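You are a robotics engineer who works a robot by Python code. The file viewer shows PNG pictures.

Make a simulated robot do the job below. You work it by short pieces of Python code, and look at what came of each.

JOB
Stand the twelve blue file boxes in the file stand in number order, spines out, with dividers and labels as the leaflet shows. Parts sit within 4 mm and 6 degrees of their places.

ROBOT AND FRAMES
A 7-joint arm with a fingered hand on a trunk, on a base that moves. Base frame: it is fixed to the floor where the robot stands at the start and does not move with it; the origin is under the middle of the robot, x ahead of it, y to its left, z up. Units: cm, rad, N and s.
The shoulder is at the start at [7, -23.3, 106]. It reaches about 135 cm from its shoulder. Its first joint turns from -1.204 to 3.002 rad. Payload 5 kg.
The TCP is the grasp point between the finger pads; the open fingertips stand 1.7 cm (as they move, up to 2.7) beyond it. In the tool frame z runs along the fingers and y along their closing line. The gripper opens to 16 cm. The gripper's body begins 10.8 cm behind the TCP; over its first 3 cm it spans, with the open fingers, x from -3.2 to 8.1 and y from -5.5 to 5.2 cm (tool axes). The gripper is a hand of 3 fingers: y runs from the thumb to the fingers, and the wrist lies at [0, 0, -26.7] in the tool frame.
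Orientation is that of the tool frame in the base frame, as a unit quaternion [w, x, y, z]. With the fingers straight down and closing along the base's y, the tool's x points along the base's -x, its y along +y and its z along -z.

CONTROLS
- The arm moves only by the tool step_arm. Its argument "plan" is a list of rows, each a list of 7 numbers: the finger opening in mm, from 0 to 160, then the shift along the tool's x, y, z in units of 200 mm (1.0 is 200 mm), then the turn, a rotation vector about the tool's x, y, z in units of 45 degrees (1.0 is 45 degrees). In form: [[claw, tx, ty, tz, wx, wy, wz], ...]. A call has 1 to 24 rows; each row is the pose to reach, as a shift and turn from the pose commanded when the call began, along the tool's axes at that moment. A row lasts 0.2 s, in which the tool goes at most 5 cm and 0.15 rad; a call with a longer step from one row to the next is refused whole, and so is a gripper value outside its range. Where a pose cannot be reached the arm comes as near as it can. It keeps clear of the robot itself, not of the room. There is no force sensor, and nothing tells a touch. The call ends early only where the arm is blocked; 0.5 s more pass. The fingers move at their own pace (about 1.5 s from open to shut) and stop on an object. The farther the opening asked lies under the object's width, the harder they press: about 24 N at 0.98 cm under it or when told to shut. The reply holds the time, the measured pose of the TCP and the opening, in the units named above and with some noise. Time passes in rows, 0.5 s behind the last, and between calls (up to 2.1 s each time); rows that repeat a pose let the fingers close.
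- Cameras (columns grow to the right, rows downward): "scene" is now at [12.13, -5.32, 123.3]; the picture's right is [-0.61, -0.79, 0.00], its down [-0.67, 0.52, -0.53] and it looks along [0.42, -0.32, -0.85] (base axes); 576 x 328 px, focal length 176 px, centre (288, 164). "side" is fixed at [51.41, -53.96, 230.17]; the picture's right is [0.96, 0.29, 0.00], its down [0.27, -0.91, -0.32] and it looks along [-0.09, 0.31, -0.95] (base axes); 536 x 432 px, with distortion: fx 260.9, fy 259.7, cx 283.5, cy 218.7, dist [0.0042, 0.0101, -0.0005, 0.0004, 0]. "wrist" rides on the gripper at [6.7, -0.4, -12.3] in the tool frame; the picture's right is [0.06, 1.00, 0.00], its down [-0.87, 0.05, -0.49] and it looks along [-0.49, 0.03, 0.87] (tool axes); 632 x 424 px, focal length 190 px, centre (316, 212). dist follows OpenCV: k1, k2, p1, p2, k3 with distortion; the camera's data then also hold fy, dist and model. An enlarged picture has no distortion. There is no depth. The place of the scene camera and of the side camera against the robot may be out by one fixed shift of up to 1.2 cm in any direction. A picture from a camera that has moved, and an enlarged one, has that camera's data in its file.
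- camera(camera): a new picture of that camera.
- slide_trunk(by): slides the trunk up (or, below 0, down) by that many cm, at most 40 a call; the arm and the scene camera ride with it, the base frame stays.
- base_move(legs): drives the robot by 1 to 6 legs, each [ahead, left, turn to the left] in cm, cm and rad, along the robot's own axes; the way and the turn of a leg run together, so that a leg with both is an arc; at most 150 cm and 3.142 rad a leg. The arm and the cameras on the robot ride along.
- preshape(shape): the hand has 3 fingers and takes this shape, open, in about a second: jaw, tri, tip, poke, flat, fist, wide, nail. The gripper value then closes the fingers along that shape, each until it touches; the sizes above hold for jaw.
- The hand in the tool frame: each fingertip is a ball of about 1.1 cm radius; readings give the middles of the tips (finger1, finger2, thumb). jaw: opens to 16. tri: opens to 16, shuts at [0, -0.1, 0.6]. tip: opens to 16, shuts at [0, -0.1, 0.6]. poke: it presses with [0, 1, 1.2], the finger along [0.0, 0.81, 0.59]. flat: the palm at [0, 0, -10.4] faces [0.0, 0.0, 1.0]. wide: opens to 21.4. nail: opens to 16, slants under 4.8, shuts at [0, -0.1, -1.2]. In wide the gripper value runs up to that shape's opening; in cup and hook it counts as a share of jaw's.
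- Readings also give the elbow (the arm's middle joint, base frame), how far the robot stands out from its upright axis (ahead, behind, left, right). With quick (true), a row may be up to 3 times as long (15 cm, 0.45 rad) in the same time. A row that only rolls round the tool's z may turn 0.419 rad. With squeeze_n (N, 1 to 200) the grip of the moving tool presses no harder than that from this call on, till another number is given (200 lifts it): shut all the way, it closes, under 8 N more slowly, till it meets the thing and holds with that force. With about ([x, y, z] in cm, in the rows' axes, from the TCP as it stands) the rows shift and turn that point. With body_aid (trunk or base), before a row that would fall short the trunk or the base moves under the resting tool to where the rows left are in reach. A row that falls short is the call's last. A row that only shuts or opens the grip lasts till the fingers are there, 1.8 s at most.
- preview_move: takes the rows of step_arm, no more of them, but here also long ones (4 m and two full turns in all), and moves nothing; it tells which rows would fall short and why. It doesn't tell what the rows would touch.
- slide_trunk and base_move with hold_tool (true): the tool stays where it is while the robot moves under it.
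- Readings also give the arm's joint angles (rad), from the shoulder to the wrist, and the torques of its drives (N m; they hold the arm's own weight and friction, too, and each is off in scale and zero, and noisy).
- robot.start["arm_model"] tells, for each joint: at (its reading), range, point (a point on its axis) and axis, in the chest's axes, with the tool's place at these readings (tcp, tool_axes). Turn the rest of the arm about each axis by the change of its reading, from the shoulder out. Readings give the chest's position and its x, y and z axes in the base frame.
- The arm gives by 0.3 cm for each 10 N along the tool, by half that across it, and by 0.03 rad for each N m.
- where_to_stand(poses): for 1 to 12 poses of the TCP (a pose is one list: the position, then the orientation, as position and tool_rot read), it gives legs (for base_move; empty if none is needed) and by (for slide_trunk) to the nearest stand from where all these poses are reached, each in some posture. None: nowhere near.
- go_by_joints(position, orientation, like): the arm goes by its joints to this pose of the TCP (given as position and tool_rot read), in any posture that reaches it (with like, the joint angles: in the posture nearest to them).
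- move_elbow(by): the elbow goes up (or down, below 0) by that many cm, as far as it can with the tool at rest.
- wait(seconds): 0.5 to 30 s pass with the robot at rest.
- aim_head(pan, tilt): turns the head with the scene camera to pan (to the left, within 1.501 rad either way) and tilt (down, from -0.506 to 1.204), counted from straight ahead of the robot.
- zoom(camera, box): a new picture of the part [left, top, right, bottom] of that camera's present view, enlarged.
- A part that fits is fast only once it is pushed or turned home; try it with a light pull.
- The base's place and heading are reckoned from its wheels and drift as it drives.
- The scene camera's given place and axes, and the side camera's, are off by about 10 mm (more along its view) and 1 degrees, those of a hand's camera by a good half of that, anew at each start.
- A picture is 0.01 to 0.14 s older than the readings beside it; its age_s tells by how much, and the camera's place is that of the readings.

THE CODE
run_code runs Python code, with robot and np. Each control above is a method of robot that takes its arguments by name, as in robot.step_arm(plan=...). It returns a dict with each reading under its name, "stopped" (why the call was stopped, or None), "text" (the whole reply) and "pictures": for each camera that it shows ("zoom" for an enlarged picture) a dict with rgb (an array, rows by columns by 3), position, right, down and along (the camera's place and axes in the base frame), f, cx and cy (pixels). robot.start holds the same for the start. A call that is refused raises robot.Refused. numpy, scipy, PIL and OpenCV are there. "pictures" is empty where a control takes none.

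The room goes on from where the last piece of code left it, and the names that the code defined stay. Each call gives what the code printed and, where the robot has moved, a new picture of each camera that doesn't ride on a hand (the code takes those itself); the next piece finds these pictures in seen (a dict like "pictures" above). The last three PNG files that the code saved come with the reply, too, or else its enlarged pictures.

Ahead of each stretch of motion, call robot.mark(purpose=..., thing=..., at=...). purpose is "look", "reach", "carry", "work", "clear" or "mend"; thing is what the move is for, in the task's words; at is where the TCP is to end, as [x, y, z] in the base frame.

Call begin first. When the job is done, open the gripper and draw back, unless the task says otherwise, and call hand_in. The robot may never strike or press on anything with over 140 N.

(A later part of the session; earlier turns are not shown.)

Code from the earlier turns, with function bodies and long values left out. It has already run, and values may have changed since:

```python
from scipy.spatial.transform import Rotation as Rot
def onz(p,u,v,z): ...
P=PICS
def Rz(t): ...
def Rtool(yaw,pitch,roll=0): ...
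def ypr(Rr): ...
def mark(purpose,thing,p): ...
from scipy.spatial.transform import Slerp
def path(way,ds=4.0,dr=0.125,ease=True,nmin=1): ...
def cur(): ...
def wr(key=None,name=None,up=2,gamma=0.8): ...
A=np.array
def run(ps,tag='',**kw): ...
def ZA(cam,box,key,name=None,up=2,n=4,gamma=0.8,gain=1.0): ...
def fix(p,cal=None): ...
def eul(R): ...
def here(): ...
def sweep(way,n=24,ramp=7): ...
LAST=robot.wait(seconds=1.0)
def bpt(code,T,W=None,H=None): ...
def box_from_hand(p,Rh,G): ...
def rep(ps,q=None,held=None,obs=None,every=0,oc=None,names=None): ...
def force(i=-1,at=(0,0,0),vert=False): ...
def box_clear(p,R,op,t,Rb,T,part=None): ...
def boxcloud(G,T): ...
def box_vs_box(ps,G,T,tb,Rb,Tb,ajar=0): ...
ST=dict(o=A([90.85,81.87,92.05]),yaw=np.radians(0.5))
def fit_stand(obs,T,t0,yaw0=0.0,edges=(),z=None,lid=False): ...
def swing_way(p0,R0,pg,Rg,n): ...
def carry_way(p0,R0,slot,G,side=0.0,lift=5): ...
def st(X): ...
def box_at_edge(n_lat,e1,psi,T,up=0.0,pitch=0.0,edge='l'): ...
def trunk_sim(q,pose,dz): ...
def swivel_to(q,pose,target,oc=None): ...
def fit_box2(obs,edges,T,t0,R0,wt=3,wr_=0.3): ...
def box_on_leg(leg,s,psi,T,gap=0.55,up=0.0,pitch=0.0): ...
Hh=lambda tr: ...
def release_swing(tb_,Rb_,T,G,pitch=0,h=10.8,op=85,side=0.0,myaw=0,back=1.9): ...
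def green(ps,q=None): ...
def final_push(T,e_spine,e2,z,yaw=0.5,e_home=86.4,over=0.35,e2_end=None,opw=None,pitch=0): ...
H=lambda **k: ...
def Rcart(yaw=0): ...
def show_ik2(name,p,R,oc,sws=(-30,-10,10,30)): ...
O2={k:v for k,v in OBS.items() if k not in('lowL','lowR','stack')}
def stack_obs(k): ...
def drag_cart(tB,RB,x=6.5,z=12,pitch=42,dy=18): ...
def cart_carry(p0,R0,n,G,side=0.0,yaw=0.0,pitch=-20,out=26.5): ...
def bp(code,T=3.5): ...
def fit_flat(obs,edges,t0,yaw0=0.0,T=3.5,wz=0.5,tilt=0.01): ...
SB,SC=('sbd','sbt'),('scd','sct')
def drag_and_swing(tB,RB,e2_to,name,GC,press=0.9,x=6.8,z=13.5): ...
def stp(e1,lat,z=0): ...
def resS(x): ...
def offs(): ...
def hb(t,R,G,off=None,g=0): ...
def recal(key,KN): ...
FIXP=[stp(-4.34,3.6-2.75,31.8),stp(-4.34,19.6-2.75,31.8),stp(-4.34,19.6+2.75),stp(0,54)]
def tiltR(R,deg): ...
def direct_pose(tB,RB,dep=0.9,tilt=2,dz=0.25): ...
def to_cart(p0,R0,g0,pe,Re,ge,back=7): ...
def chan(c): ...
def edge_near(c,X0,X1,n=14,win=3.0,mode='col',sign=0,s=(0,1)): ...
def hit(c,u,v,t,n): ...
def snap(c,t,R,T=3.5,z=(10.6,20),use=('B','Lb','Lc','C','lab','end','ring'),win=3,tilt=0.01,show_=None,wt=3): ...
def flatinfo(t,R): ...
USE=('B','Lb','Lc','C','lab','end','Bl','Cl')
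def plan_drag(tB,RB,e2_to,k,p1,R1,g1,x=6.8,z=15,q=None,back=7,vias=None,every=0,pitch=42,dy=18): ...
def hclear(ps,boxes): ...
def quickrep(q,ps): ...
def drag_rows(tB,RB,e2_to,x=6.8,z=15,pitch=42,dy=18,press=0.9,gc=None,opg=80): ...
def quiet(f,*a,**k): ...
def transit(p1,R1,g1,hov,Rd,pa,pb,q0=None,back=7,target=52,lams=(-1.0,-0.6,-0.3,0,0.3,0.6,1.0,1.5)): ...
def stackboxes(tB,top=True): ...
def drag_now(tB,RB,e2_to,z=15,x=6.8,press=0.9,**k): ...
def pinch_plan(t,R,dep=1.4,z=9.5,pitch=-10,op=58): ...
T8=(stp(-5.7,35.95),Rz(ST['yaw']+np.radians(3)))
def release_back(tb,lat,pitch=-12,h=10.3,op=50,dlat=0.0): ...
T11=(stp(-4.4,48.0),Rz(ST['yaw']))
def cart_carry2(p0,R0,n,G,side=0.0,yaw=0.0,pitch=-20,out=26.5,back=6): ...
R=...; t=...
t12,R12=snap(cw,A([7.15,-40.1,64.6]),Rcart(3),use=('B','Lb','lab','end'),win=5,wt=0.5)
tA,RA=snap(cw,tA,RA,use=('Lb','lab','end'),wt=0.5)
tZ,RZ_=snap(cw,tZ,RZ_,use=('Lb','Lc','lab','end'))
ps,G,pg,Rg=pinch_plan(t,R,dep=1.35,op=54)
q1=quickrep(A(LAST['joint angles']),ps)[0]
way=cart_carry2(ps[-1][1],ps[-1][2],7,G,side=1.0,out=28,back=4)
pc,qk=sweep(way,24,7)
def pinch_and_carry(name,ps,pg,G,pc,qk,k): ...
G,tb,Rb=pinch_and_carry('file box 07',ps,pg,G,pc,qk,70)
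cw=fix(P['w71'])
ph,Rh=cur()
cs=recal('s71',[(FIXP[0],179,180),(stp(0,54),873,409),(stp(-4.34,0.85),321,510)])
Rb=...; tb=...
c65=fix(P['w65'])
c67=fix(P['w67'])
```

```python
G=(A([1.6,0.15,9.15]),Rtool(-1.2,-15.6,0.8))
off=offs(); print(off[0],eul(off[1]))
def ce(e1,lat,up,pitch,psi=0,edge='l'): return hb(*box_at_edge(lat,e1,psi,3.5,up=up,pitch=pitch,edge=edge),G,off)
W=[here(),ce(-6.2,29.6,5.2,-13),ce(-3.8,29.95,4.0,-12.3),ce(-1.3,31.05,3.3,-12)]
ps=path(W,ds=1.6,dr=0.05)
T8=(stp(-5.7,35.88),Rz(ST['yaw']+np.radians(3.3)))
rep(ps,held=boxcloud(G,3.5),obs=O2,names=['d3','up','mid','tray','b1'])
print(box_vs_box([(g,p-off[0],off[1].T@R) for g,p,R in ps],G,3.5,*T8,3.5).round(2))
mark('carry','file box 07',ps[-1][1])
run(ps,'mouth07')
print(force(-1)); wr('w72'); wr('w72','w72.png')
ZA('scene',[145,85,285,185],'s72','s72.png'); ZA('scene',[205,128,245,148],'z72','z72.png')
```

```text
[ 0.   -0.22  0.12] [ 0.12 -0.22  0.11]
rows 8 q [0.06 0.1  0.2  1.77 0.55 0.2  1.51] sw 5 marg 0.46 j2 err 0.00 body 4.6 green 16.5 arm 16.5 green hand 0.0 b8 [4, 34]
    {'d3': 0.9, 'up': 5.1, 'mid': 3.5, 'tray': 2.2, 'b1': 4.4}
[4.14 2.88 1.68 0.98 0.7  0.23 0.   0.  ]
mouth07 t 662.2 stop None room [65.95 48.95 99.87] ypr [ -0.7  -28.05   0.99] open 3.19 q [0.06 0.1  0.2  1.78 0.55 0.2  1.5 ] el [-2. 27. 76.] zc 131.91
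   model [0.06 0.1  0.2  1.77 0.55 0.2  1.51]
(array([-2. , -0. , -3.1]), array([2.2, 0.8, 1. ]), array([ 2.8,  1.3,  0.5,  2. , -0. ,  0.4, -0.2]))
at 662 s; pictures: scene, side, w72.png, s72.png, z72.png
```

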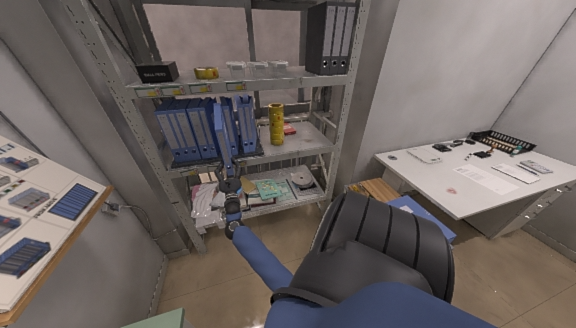

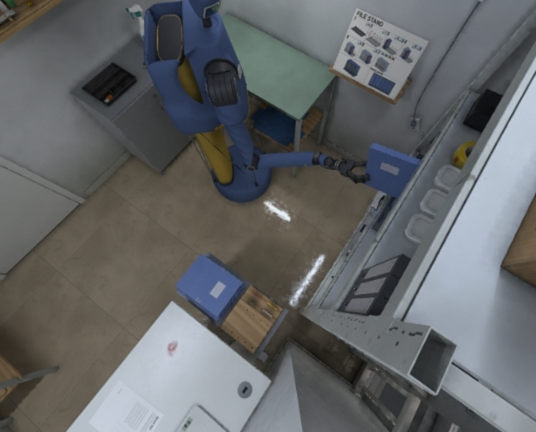

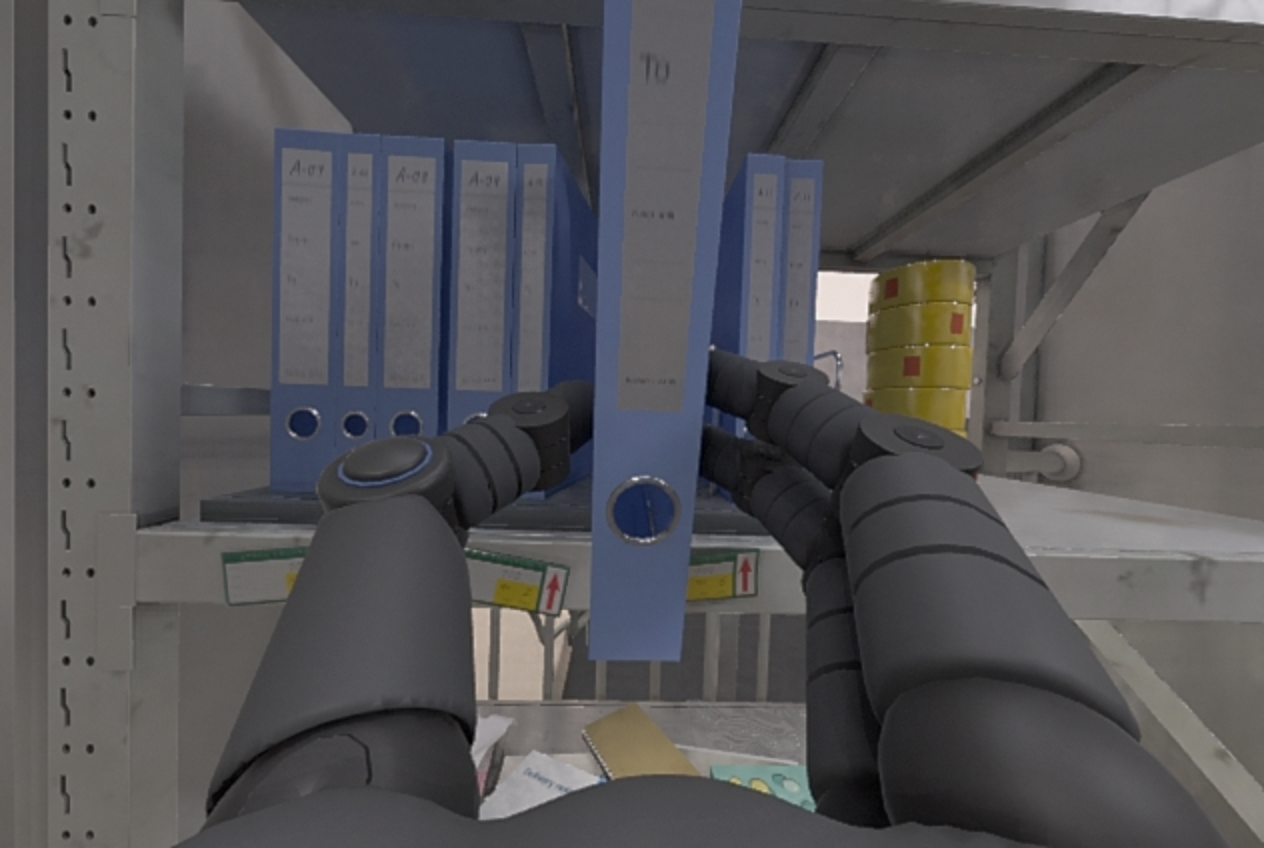

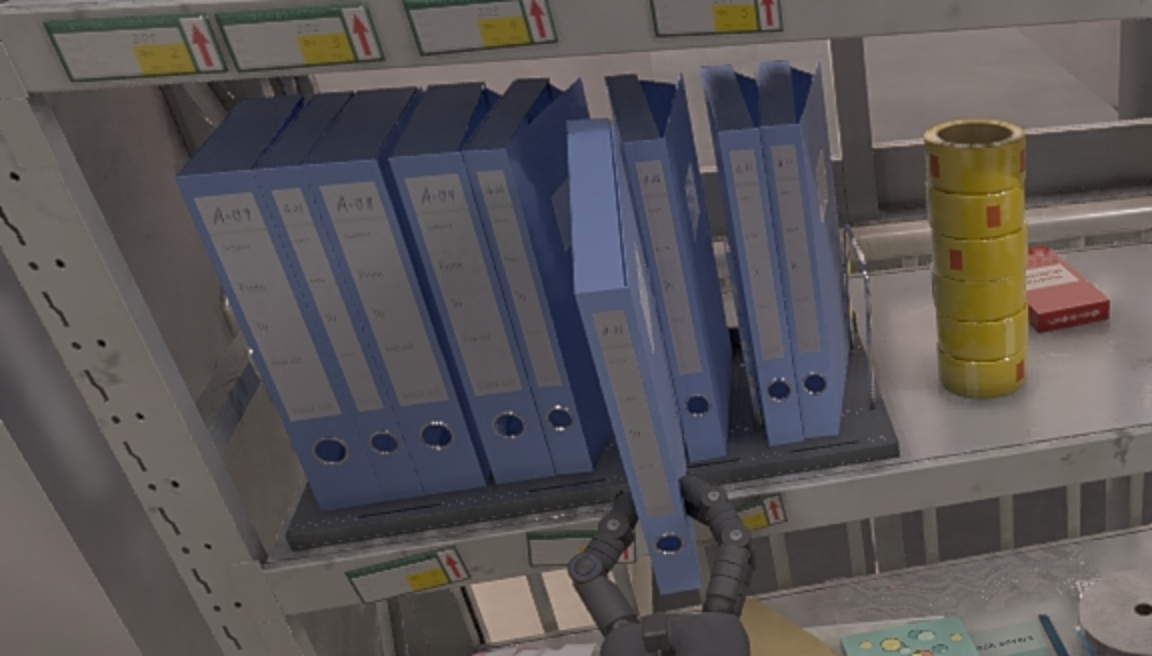

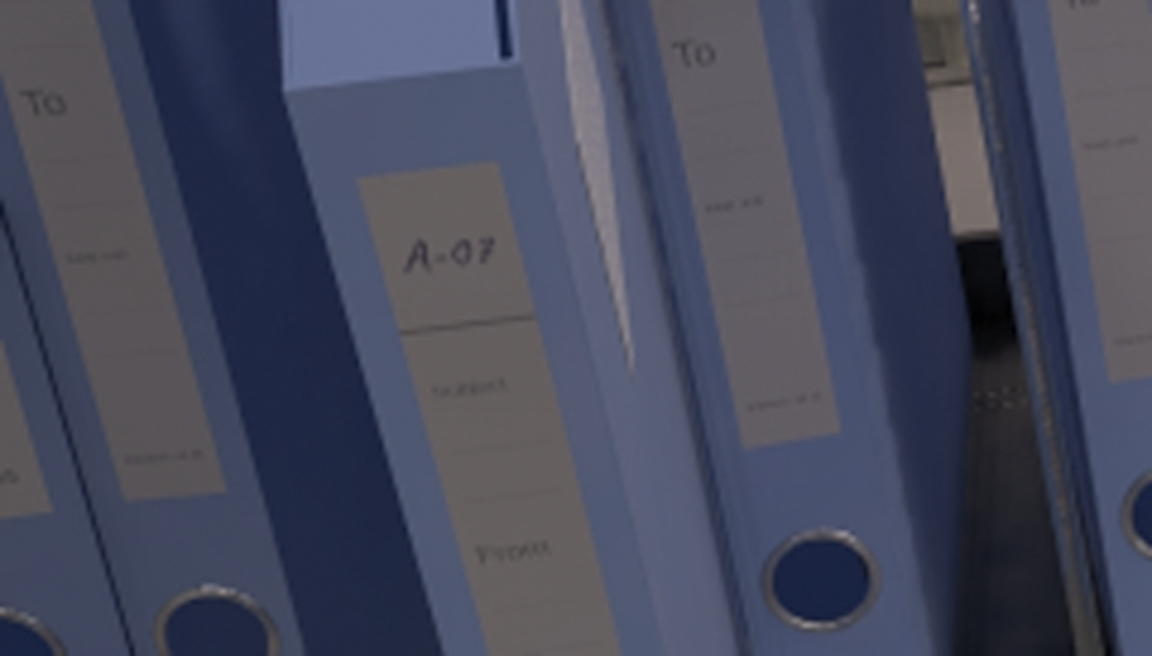

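```python
W=[here(),ce(0.3,31.2,3.3,-11.7),ce(3.0,31.15,3.3,-10)]
ps=path(W,ds=1.2,dr=0.05)
mark('carry','file box 07',ps[-1][1])
run(ps,'leg07')
print(force(-1)); wr('w73'); wr('w73','w73.png')
cw=fix(P['w73']); ph,Rh=cur()
tb,Rb=snap(cw,*box_from_hand(ph,Rh,G),use=('Lb','Lc','lab','end','Cl','Bl'),win=5,tilt=0.03); print((ph-tb)@Rb, ypr(Rb.T@Rh),st(tb),eul(Rb))
ZA('scene',[145,85,285,185],'s73','s73.png')
```

```text
leg07 t 664.0 stop None room [ 70.47  48.91 100.56] ypr [ -0.6  -25.8    0.68] open 3.19 q [0.12 0.14 0.22 1.73 0.53 0.14 1.52] el [ 2. 28. 77.] zc 132.01
   model [0.12 0.13 0.23 1.72 0.53 0.14 1.52]
(array([-1.9,  0. , -2. ]), array([2.2, 0.8, 1. ]), array([ 2.6,  0.3,  1. ,  0.4, -0. ,  0.3, -0.1]))
snap [70.34 48.76 91.28] n 40 med 0.33 bad 6
[1.5  0.14 9.15] [ -0.52 -17.32   0.72] [-20.8  -32.93  -0.77] [-0.09 -8.48 -0.11]
at 664 s; pictures: scene, side, w73.png, s73.png
```

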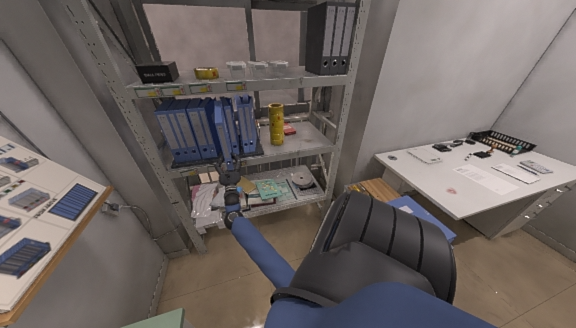

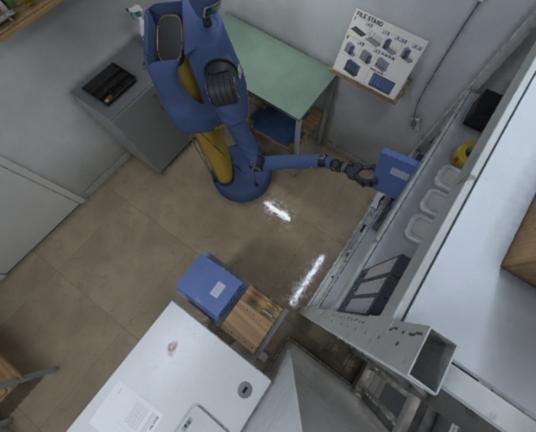

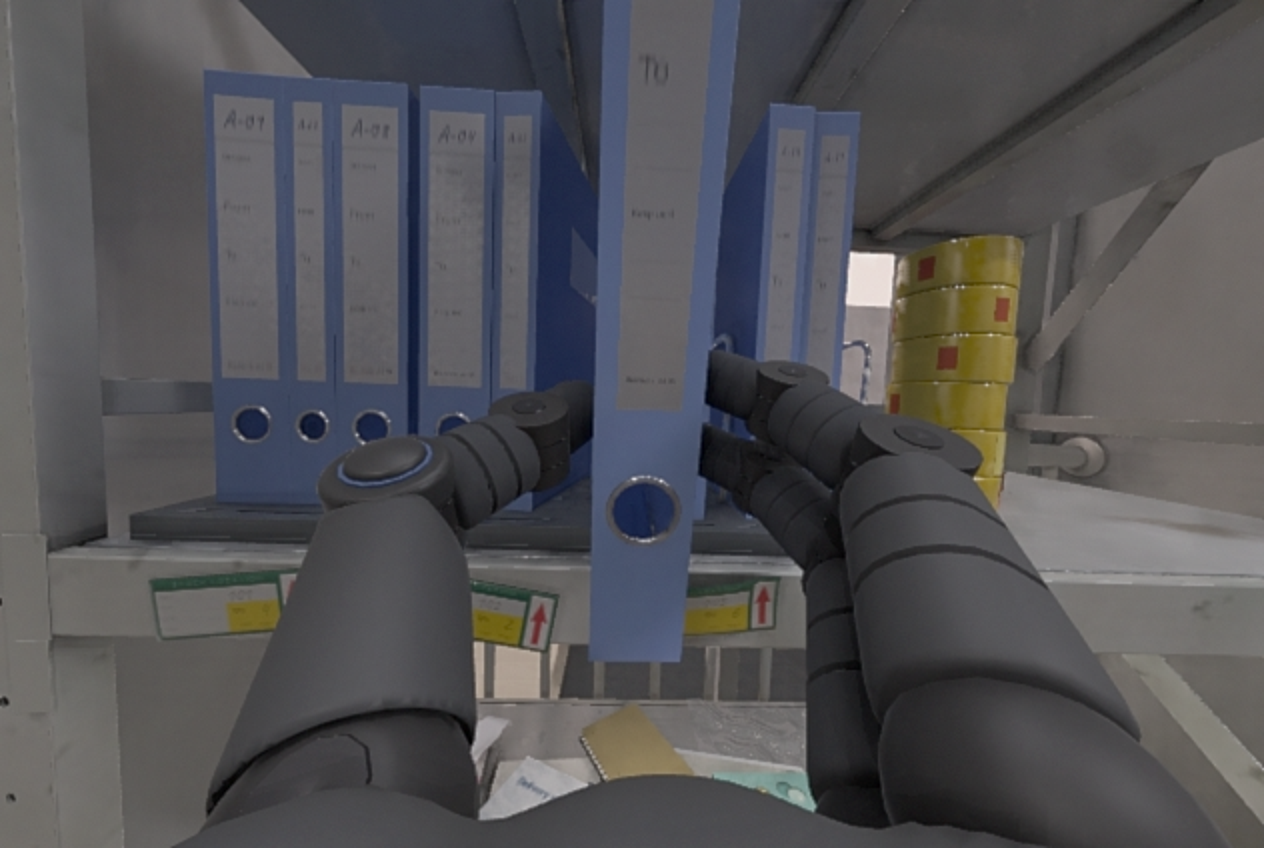

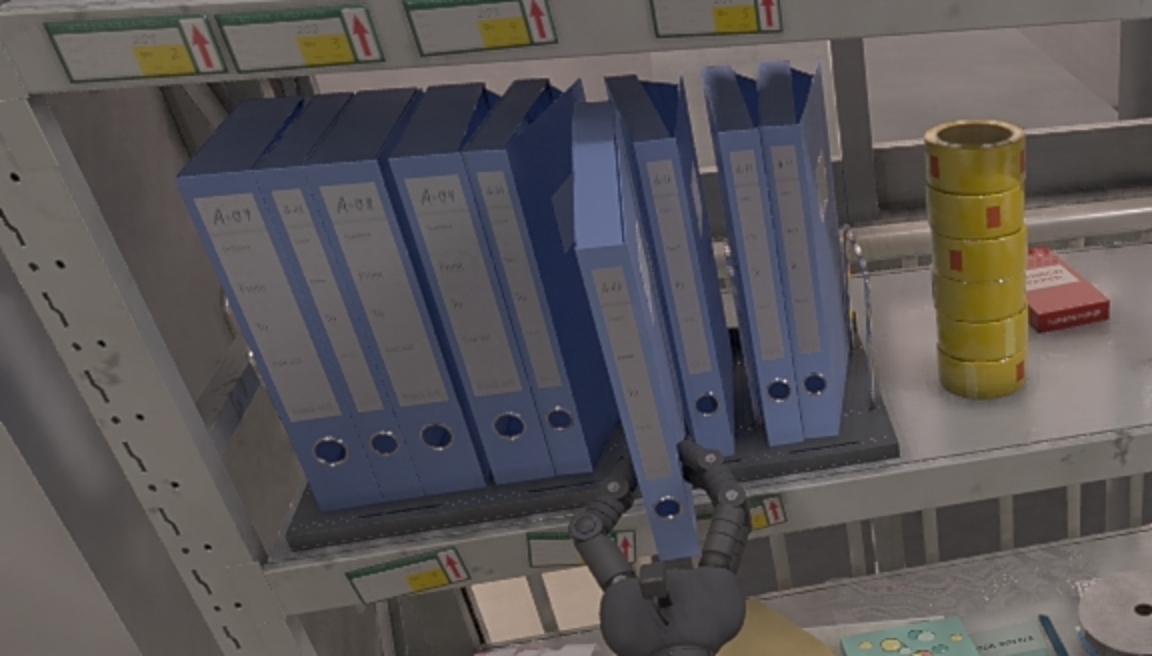

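```python
G=(A([1.55,0.15,9.1]),Rtool(-0.8,-17.0,0.75)); off=offs()
W=[here(),ce(6.5,30.75,2.1,-5.5),ce(11,30.55,0.8,-1.8),ce(14.75,30.5,-0.05,0)]
ps=path(W,ds=1.8,dr=0.05)
rep(ps,held=boxcloud(G,3.5),obs=O2,names=['d3','up','mid','tray','b1'])
mark('carry','file box 07',ps[-1][1])
run(ps,'in07')
print(force(-1)); wr('w74'); wr('w74','w74.png')
cw=fix(P['w74']); ph,Rh=cur()
tb,Rb=snap(cw,*box_from_hand(ph,Rh,G),use=('Lb','Lc','lab','end','Cl','Bl'),win=5,tilt=0.03); print((ph-tb)@Rb, ypr(Rb.T@Rh),st(tb),eul(Rb))
ZA('scene',[145,85,285,185],'s74','s74.png')
```

```text
rows 9 q [ 0.31  0.21  0.26  1.53  0.46 -0.03  1.56] sw 5 marg 0.54 j2 err 0.00 body 6.6 green 22.9 arm 17.1 mid hand -0.4 b8 [8, 0]
    {'d3': 0.0, 'up': 6.6, 'mid': 1.8, 'tray': 0.0, 'b1': 3.1}
in07 t 666.3 stop None room [ 83.61  49.64 101.16] ypr [ -0.64 -16.91   0.89] open 3.12 q [ 0.3   0.21  0.26  1.54  0.46 -0.04  1.55] el [12. 31. 81.] zc 131.73
   model [ 0.31  0.21  0.26  1.53  0.46 -0.03  1.56]
(array([-1. , -0.4, -1.8]), array([2.6, 0.8, 0.8]), array([ 1.6,  1.3, -0. ,  0.2, -0.2,  0.6, -0. ]))
snap [81.36 49.49 92.66] n 39 med 0.35 bad 4
[1.97 0.06 8.57] [ -3.73 -18.9    0.78] [ -9.77 -32.3    0.61] [3.13 1.98 0.23]
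at 666 s; pictures: scene, side, w74.png, s74.png
```

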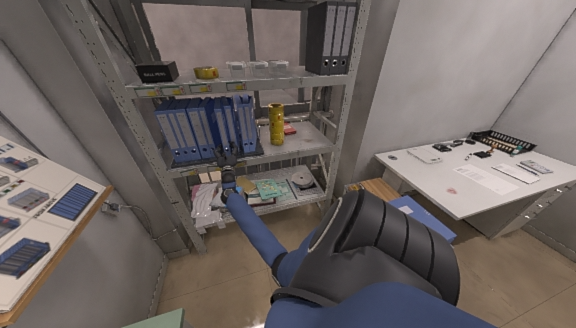

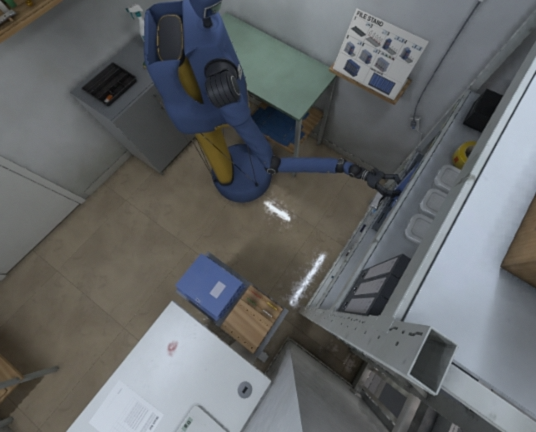

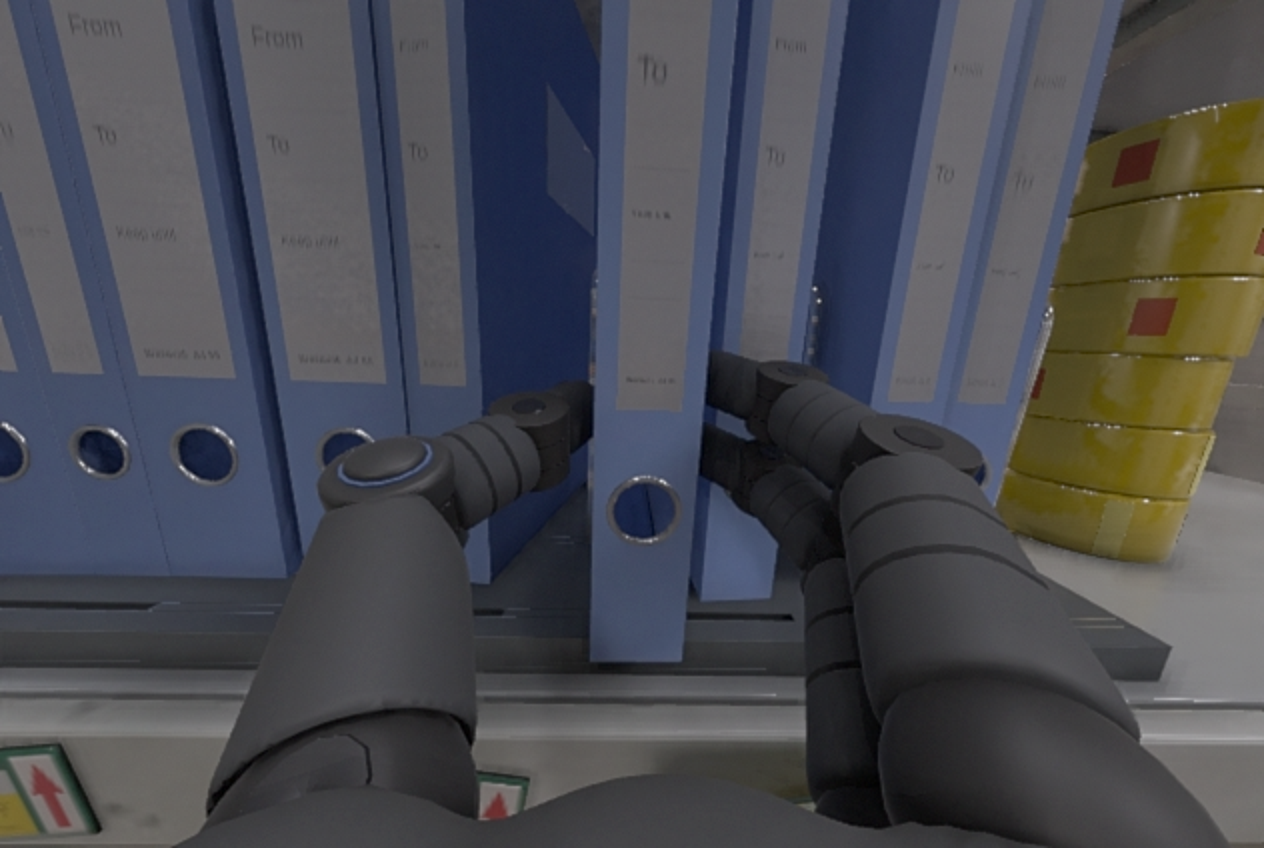

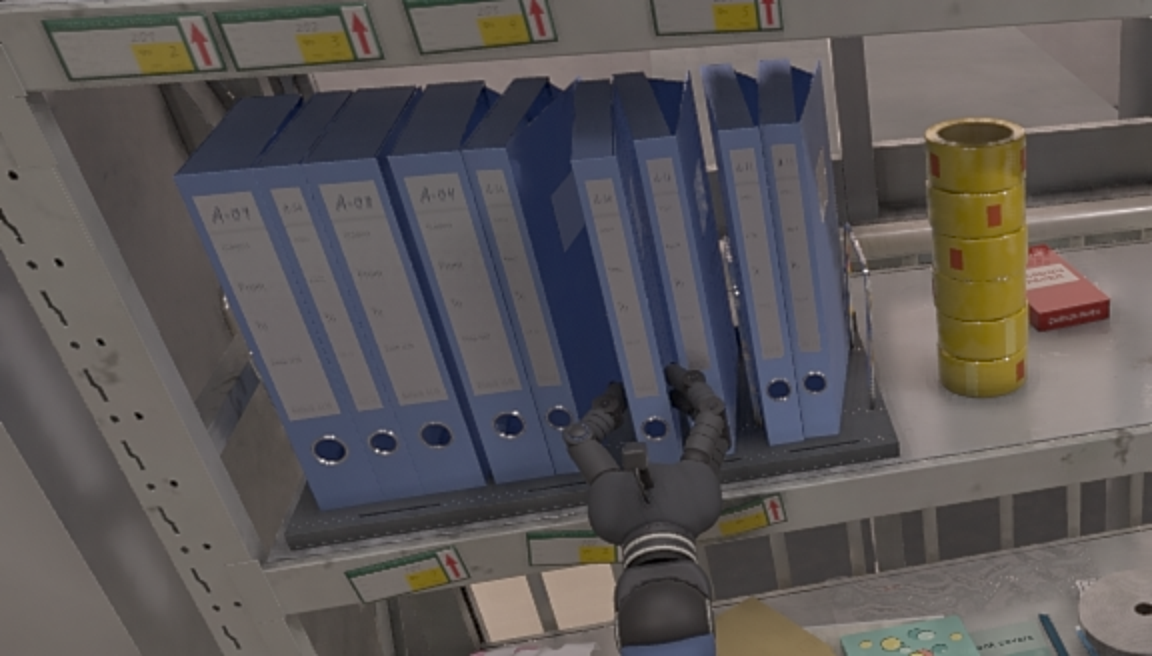

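```python
cs=recal('s74',[(FIXP[0],178,178),(stp(0,54),873,408),(stp(-4.34,0.85),320,509)])
tb,Rb=fit_box2([(cw,'scd',682,661),(cw,'sbd',591,661),(cs,'sbt',572,161),(cs,'sct',616,156),(cs,'obt',574,82)],[(cw,SC,741,0),(cw,SB,602,0),(cw,SB,594,330),(cw,SC,712,310)],3.5,*box_from_hand(ph,Rh,G),wt=0.3,wr_=0.1)
print((ph-tb)@Rb, ypr(Rb.T@Rh), st(tb+Rb@bpt('obt',3.5)),st(tb+Rb@bpt('obd',3.5)))
t8s,R8s=fit_stand([(cw,'sbd',700,601),(cw,'scd',771,598),(cs,'obt',612,74)],3.5,T8[0],3,edges=[(cw,'sb',754,10),(cw,'sc',846,10)]); print(st(t8s))
print([st(onz(cw,u/2,v/2,92.05)) for u,v in ((793,618),(503,612),(490,583))])
print([st(hit(cs,u,v,stp(0,0,31.8),A([0,0,1.]))) for u,v in ((574,82),(612,74),(703,67),(759,62),(516,80),(426,85))])
```

```text
recal 1.6
fit [81.91 49.44 92.31] st [ -9.22 -32.35   0.26] [ 1.86 -0.99 -0.12] res 1.8
[1.86 0.13 8.82] [ -2.52 -15.91   0.97] [ 14.18 -29.98  32.47] [ 14.73 -30.04   0.67]
stand fit [85.95 44.59  5.72  0.  ] res [-0.7 -0.8 -1.8 -0.5 -0.   2.   0.9 -2.8  0.8  0. ]
[ -5.23 -37.23   0.  ]
[array([ -6.46, -39.54,   0.  ]), array([ -6.47, -26.58,   0.  ]), array([ -4.47, -25.33,   0.  ])]
[array([ 17.13, -29.72,  31.8 ]), array([ 19.36, -33.3 ,  31.8 ]), array([ 19.73, -42.3 ,  31.8 ]), array([ 20.27, -48.06,  31.8 ]), array([ 19.55, -24.16,  31.8 ]), array([ 19.97, -15.84,  31.8 ])]
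at 666 s; pictures: none, as the robot has not moved
```

```python
g0,p0,R0=here(); Rn=Rz(np.radians(-4.5))@R0
ps=path([here(),(0,p0+A([-0.1,0.1,-0.1]),Rz(np.radians(-3.5))@R0),(0,p0+A([0.3,0.12,-0.2]),Rn),(0,p0+A([1.3,0.12,-0.25]),Rn)],ds=0.5,dr=0.025)
print(len(ps))
mark('carry','file box 07',ps[-1][1])
run(ps,'in07b')
print(force(-1)); wr('w75'); wr('w75','w75.png'); ZA('scene',[145,85,285,185],'s75','s75.png')
```

```text
7
in07b t 668.0 stop None room [ 84.72  49.51 101.09] ypr [ -5.02 -17.28   1.12] open 3.11 q [0.36 0.19 0.27 1.48 0.53 0.   1.5 ] el [13. 34. 82.] zc 131.99
   model [0.36 0.19 0.26 1.47 0.53 0.   1.51]
(array([-2.7,  1.3,  2.8]), array([2.5, 0.7, 0.8]), array([-1.8, -0.1,  1.8, -3. ,  0.5, -0.8, -0.1]))
at 668 s; pictures: scene, side, w75.png, s75.png
```

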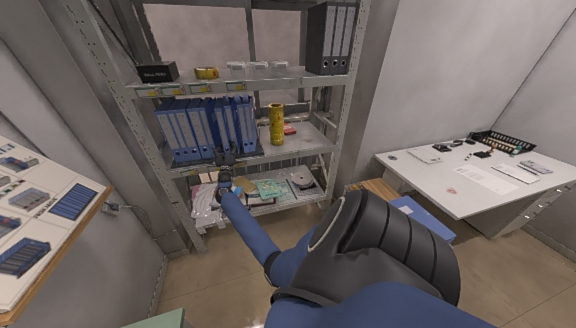

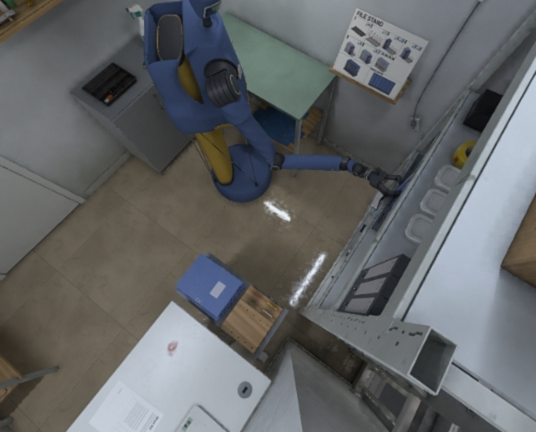

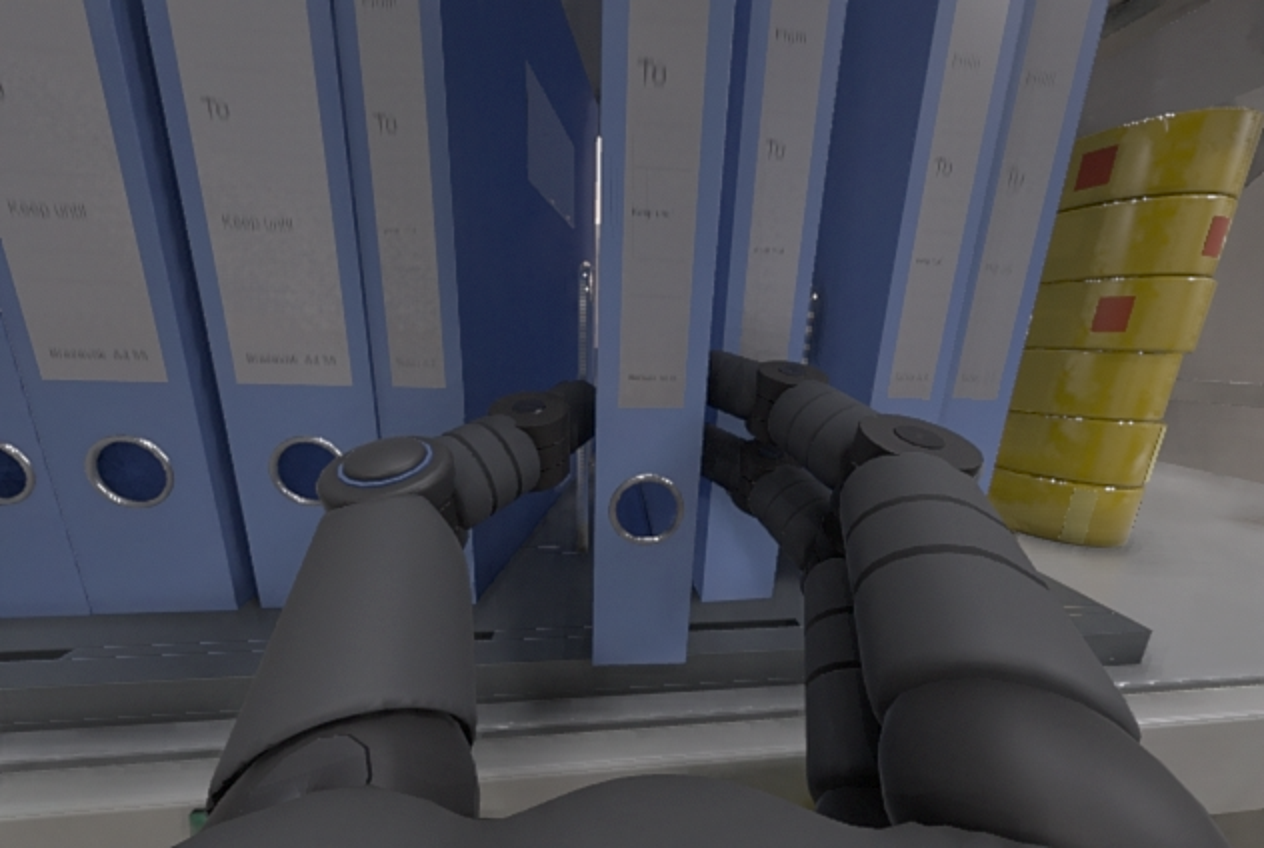

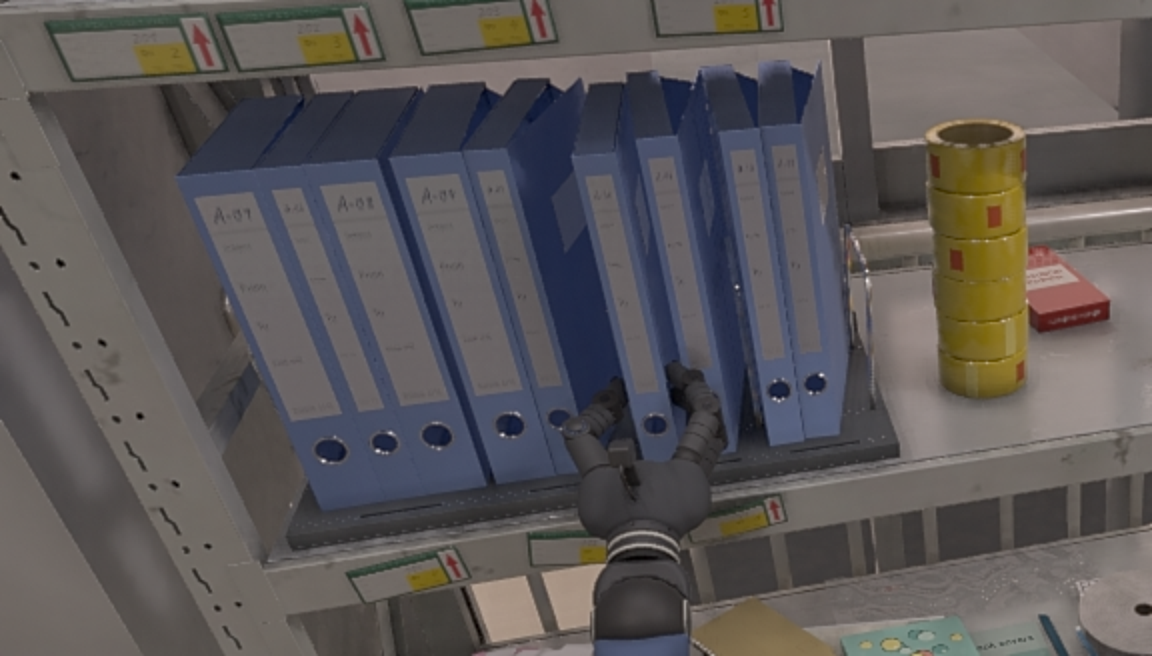

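```python
g0,p0,R0=here(); o=offs(); print(o[0],eul(o[1]))
Rp=Rtool(0.5,0,0); pb=stp(-10.6,34.6,10.3)+o[0]; Sl=Slerp([0,1],Rot.from_matrix([R0,Rp]))
ps=[(48,p0,R0)]+path([(48,p0,R0),(48,p0+A([-2.3,0.05,0.4]),Sl(0.35).as_matrix()),(48,p0+A([-4.2,-0.3,0.9]),Sl(0.7).as_matrix()),(28,pb,Rp)],ds=1.6,dr=0.09)
ph,Rh=cur(); tb,Rb=box_from_hand(ph,Rh,(A([1.75,0.15,8.9]),Rtool(-2.8,-17,1))); print(st(tb),eul(Rb))
print([box_clear(p-o[0],R,g/10,tb,Rb,3.5) for g,p,R in ps]); rep(ps,obs=O2,names=['mid','tray'])
mark('clear','file box 07',pb)
run(ps,'rel07')
wr('w76'); wr('w76','w76.png'); ZA('scene',[145,85,285,185],'s76','s76.png'); print(LAST['fingertips'])
```

```text
[ 0.03  0.12 -0.21] [0.2  0.26 0.1 ]
[ -8.13 -32.36   0.13] [-2.18 -0.29  0.1 ]
[0.51, 0.5, 0.53, 0.93, 1.07, 0.82, 0.72]
rows 7 q [ 0.28  0.19  0.32  1.75  0.45 -0.5   1.44] sw 3 marg 0.57 j2 err 0.01 body 7.4 green 23.7 arm 15.7 mid hand -1.6 b8 [0, 0]
    {'mid': 5.3, 'tray': 6.0}
rel07 t 670.7 stop None room [ 80.73  47.4  102.13] ypr [ 0.18 -0.12 -0.23] open 2.96 q [ 0.28  0.19  0.31  1.76  0.46 -0.5   1.43] el [10. 31. 80.] zc 132.02
   model [ 0.28  0.19  0.32  1.75  0.45 -0.5   1.44]
[[1.52, 2.5, 0.58], [-1.56, 2.35, 0.62], [-0.02, -2.67, 0.39]]
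at 671 s; pictures: scene, side, w76.png, s76.png
```

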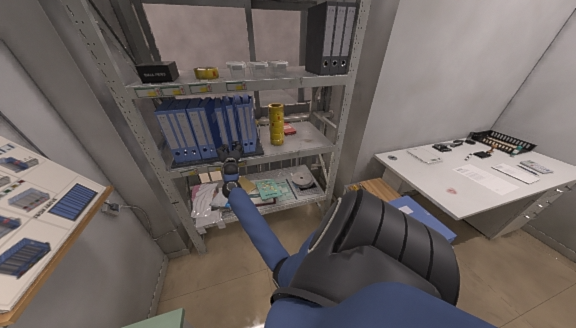

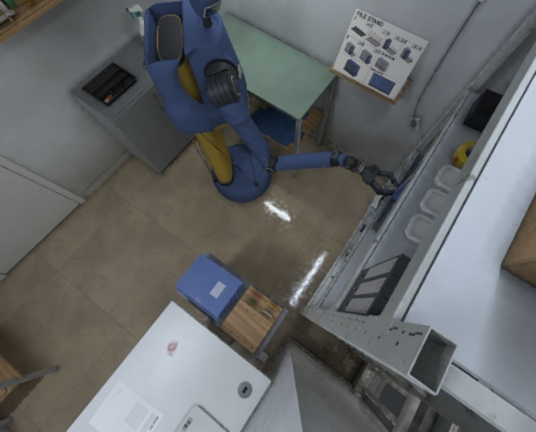

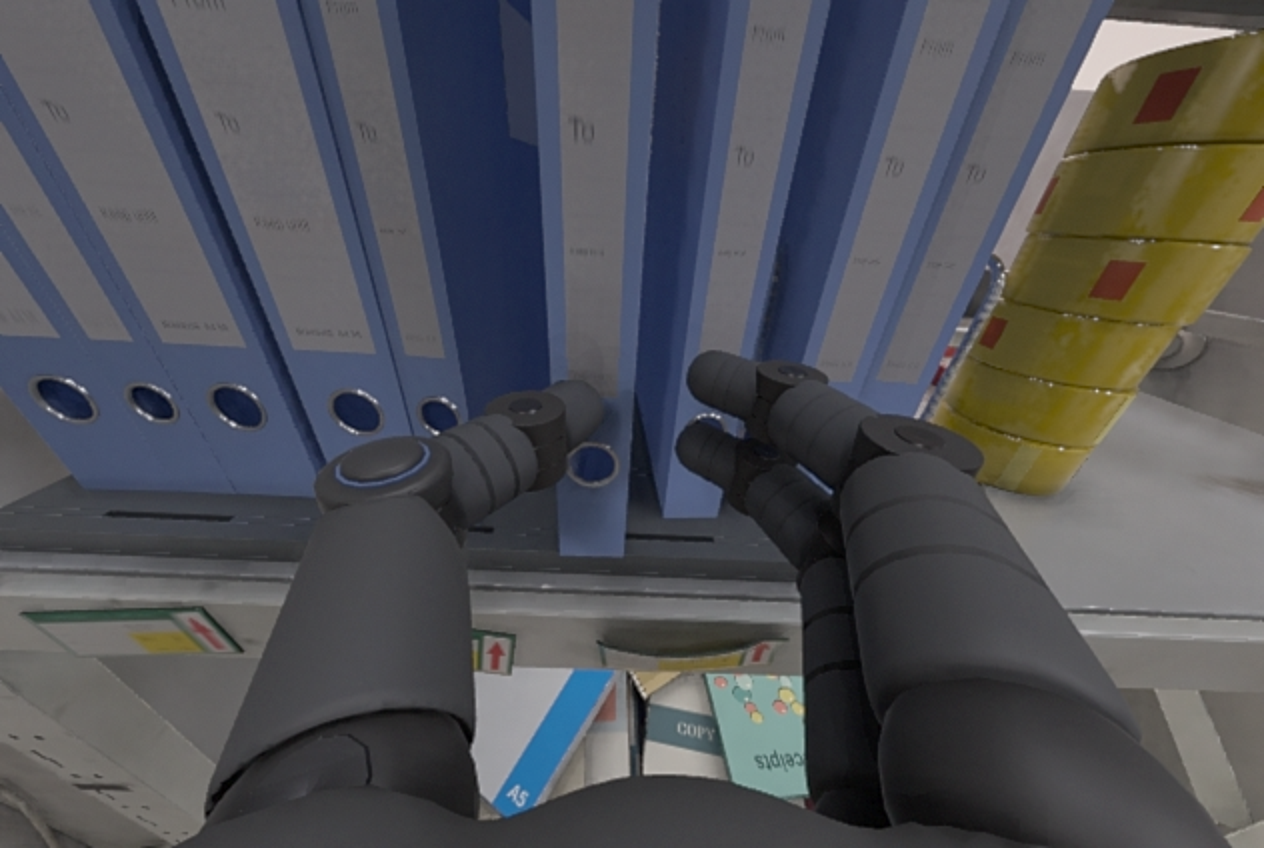

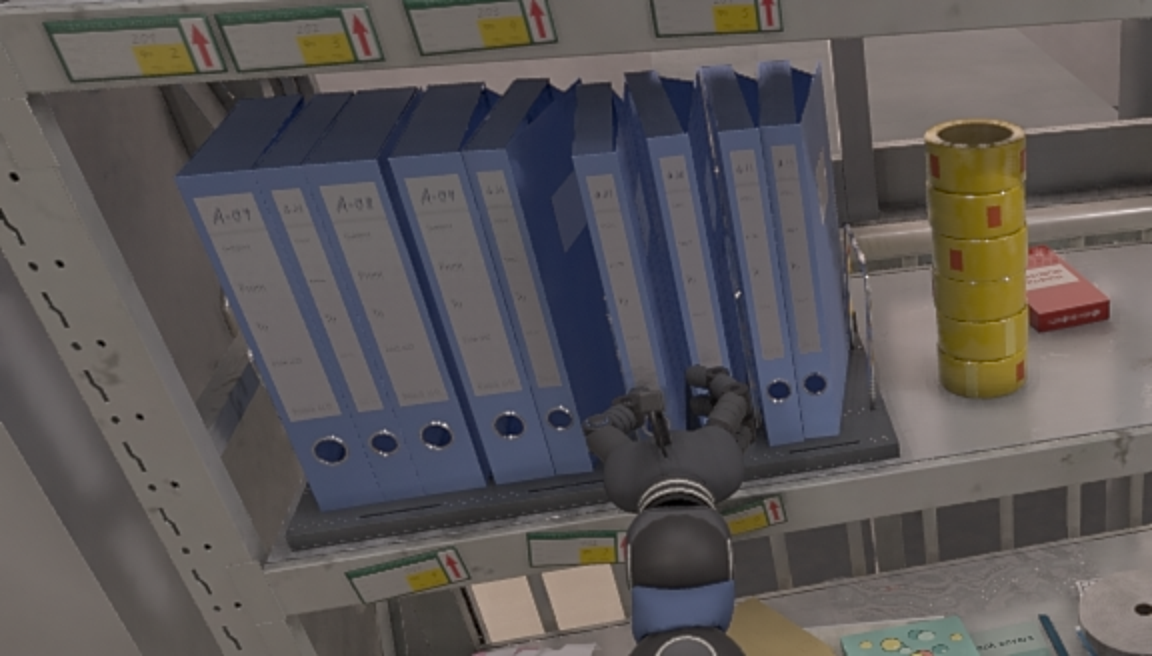

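```python
cw=fix(P['w76'])
cs=recal('s76',[(FIXP[0],179,180),(stp(0,54),873,409),(stp(-4.34,0.85),321,510)])
t7s,R7s=fit_stand([(cw,'sbd',560,555),(cw,'scd',624,557),(cs,'obt',578,84)],3.5,tb,0,edges=[(cw,'sb',530,10),(cw,'sc',658,10)]); print(st(t7s))
t8s,R8s=fit_stand([(cw,'sbd',663,517),(cw,'scd',717,517),(cs,'obt',625,74)],3.5,t8s,5,edges=[(cw,'sb',733,10),(cw,'sc',829,10)]); print(st(t8s))
print([st(onz(cw,u/2,v/2,92.05)) for u,v in ((714,539),(493,530),(107,514),(233,519))])
```

```text
recal 1.6
stand fit [83.02 49.47  1.58  0.  ] res [-1.3  0.  -1.8 -0.2  0.2  2.5 -1.2 -0.3  0.5  0. ]
[ -8.12 -32.33   0.  ]
stand fit [86.58 43.47  5.5   0.  ] res [ 0.7 -0.1  0.5 -0.9 -0.1  1.2  2.2 -1.7  0.1  0. ]
[ -4.61 -38.37   0.  ]
[array([ -6.45, -39.51,   0.  ]), array([ -6.52, -26.48,   0.  ]), array([-6.63, -4.79,  0.  ]), array([ -6.58, -11.71,   0.  ])]
at 671 s; pictures: none, as the robot has not moved
```

```python
g0,p0,R0=here(); o=offs(); Rp=Rtool(-1.8,0,0)
pA=stp(-9.7,35.4,10.2)+o[0]; pB=stp(-5.85,35.3,10.2)+o[0]; pC=stp(-5.85,33.7,10.2)+o[0]
ps=path([here(),(38,pA,Rp),(38,pB,Rp)],ds=1.1)+[(38-29*s,pB+(pC-pB)*s,Rp) for s in (0.15,0.32,0.5,0.68,0.85,1,1)]
mark('work','file boxes 07 and 08',pC)
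run(ps,'push07')
print(force(-1),LAST['fingertips']); wr('w77'); wr('w77','w77.png'); ZA('scene',[145,85,285,185],'s77','s77.png')
```

```text
push07 t 673.8 stop None room [ 84.96  48.14 102.45] ypr [-1.87  0.05 -0.17] open 0.95 q [ 0.37  0.21  0.3   1.65  0.49 -0.47  1.41] el [14. 33. 82.] zc 131.97
   model [ 0.37  0.21  0.3   1.63  0.48 -0.46  1.42]
(array([-2.8, -0.1,  0.4]), array([3.1, 0.8, 0.7]), array([ 1.3,  0.6,  1.1,  0. , -0.1, -0.3,  0.1])) [[1.44, 1.39, 0.59], [-1.5, 1.39, 0.59], [-0.02, -1.45, 0.38]]
at 674 s; pictures: scene, side, w77.png, s77.png
```

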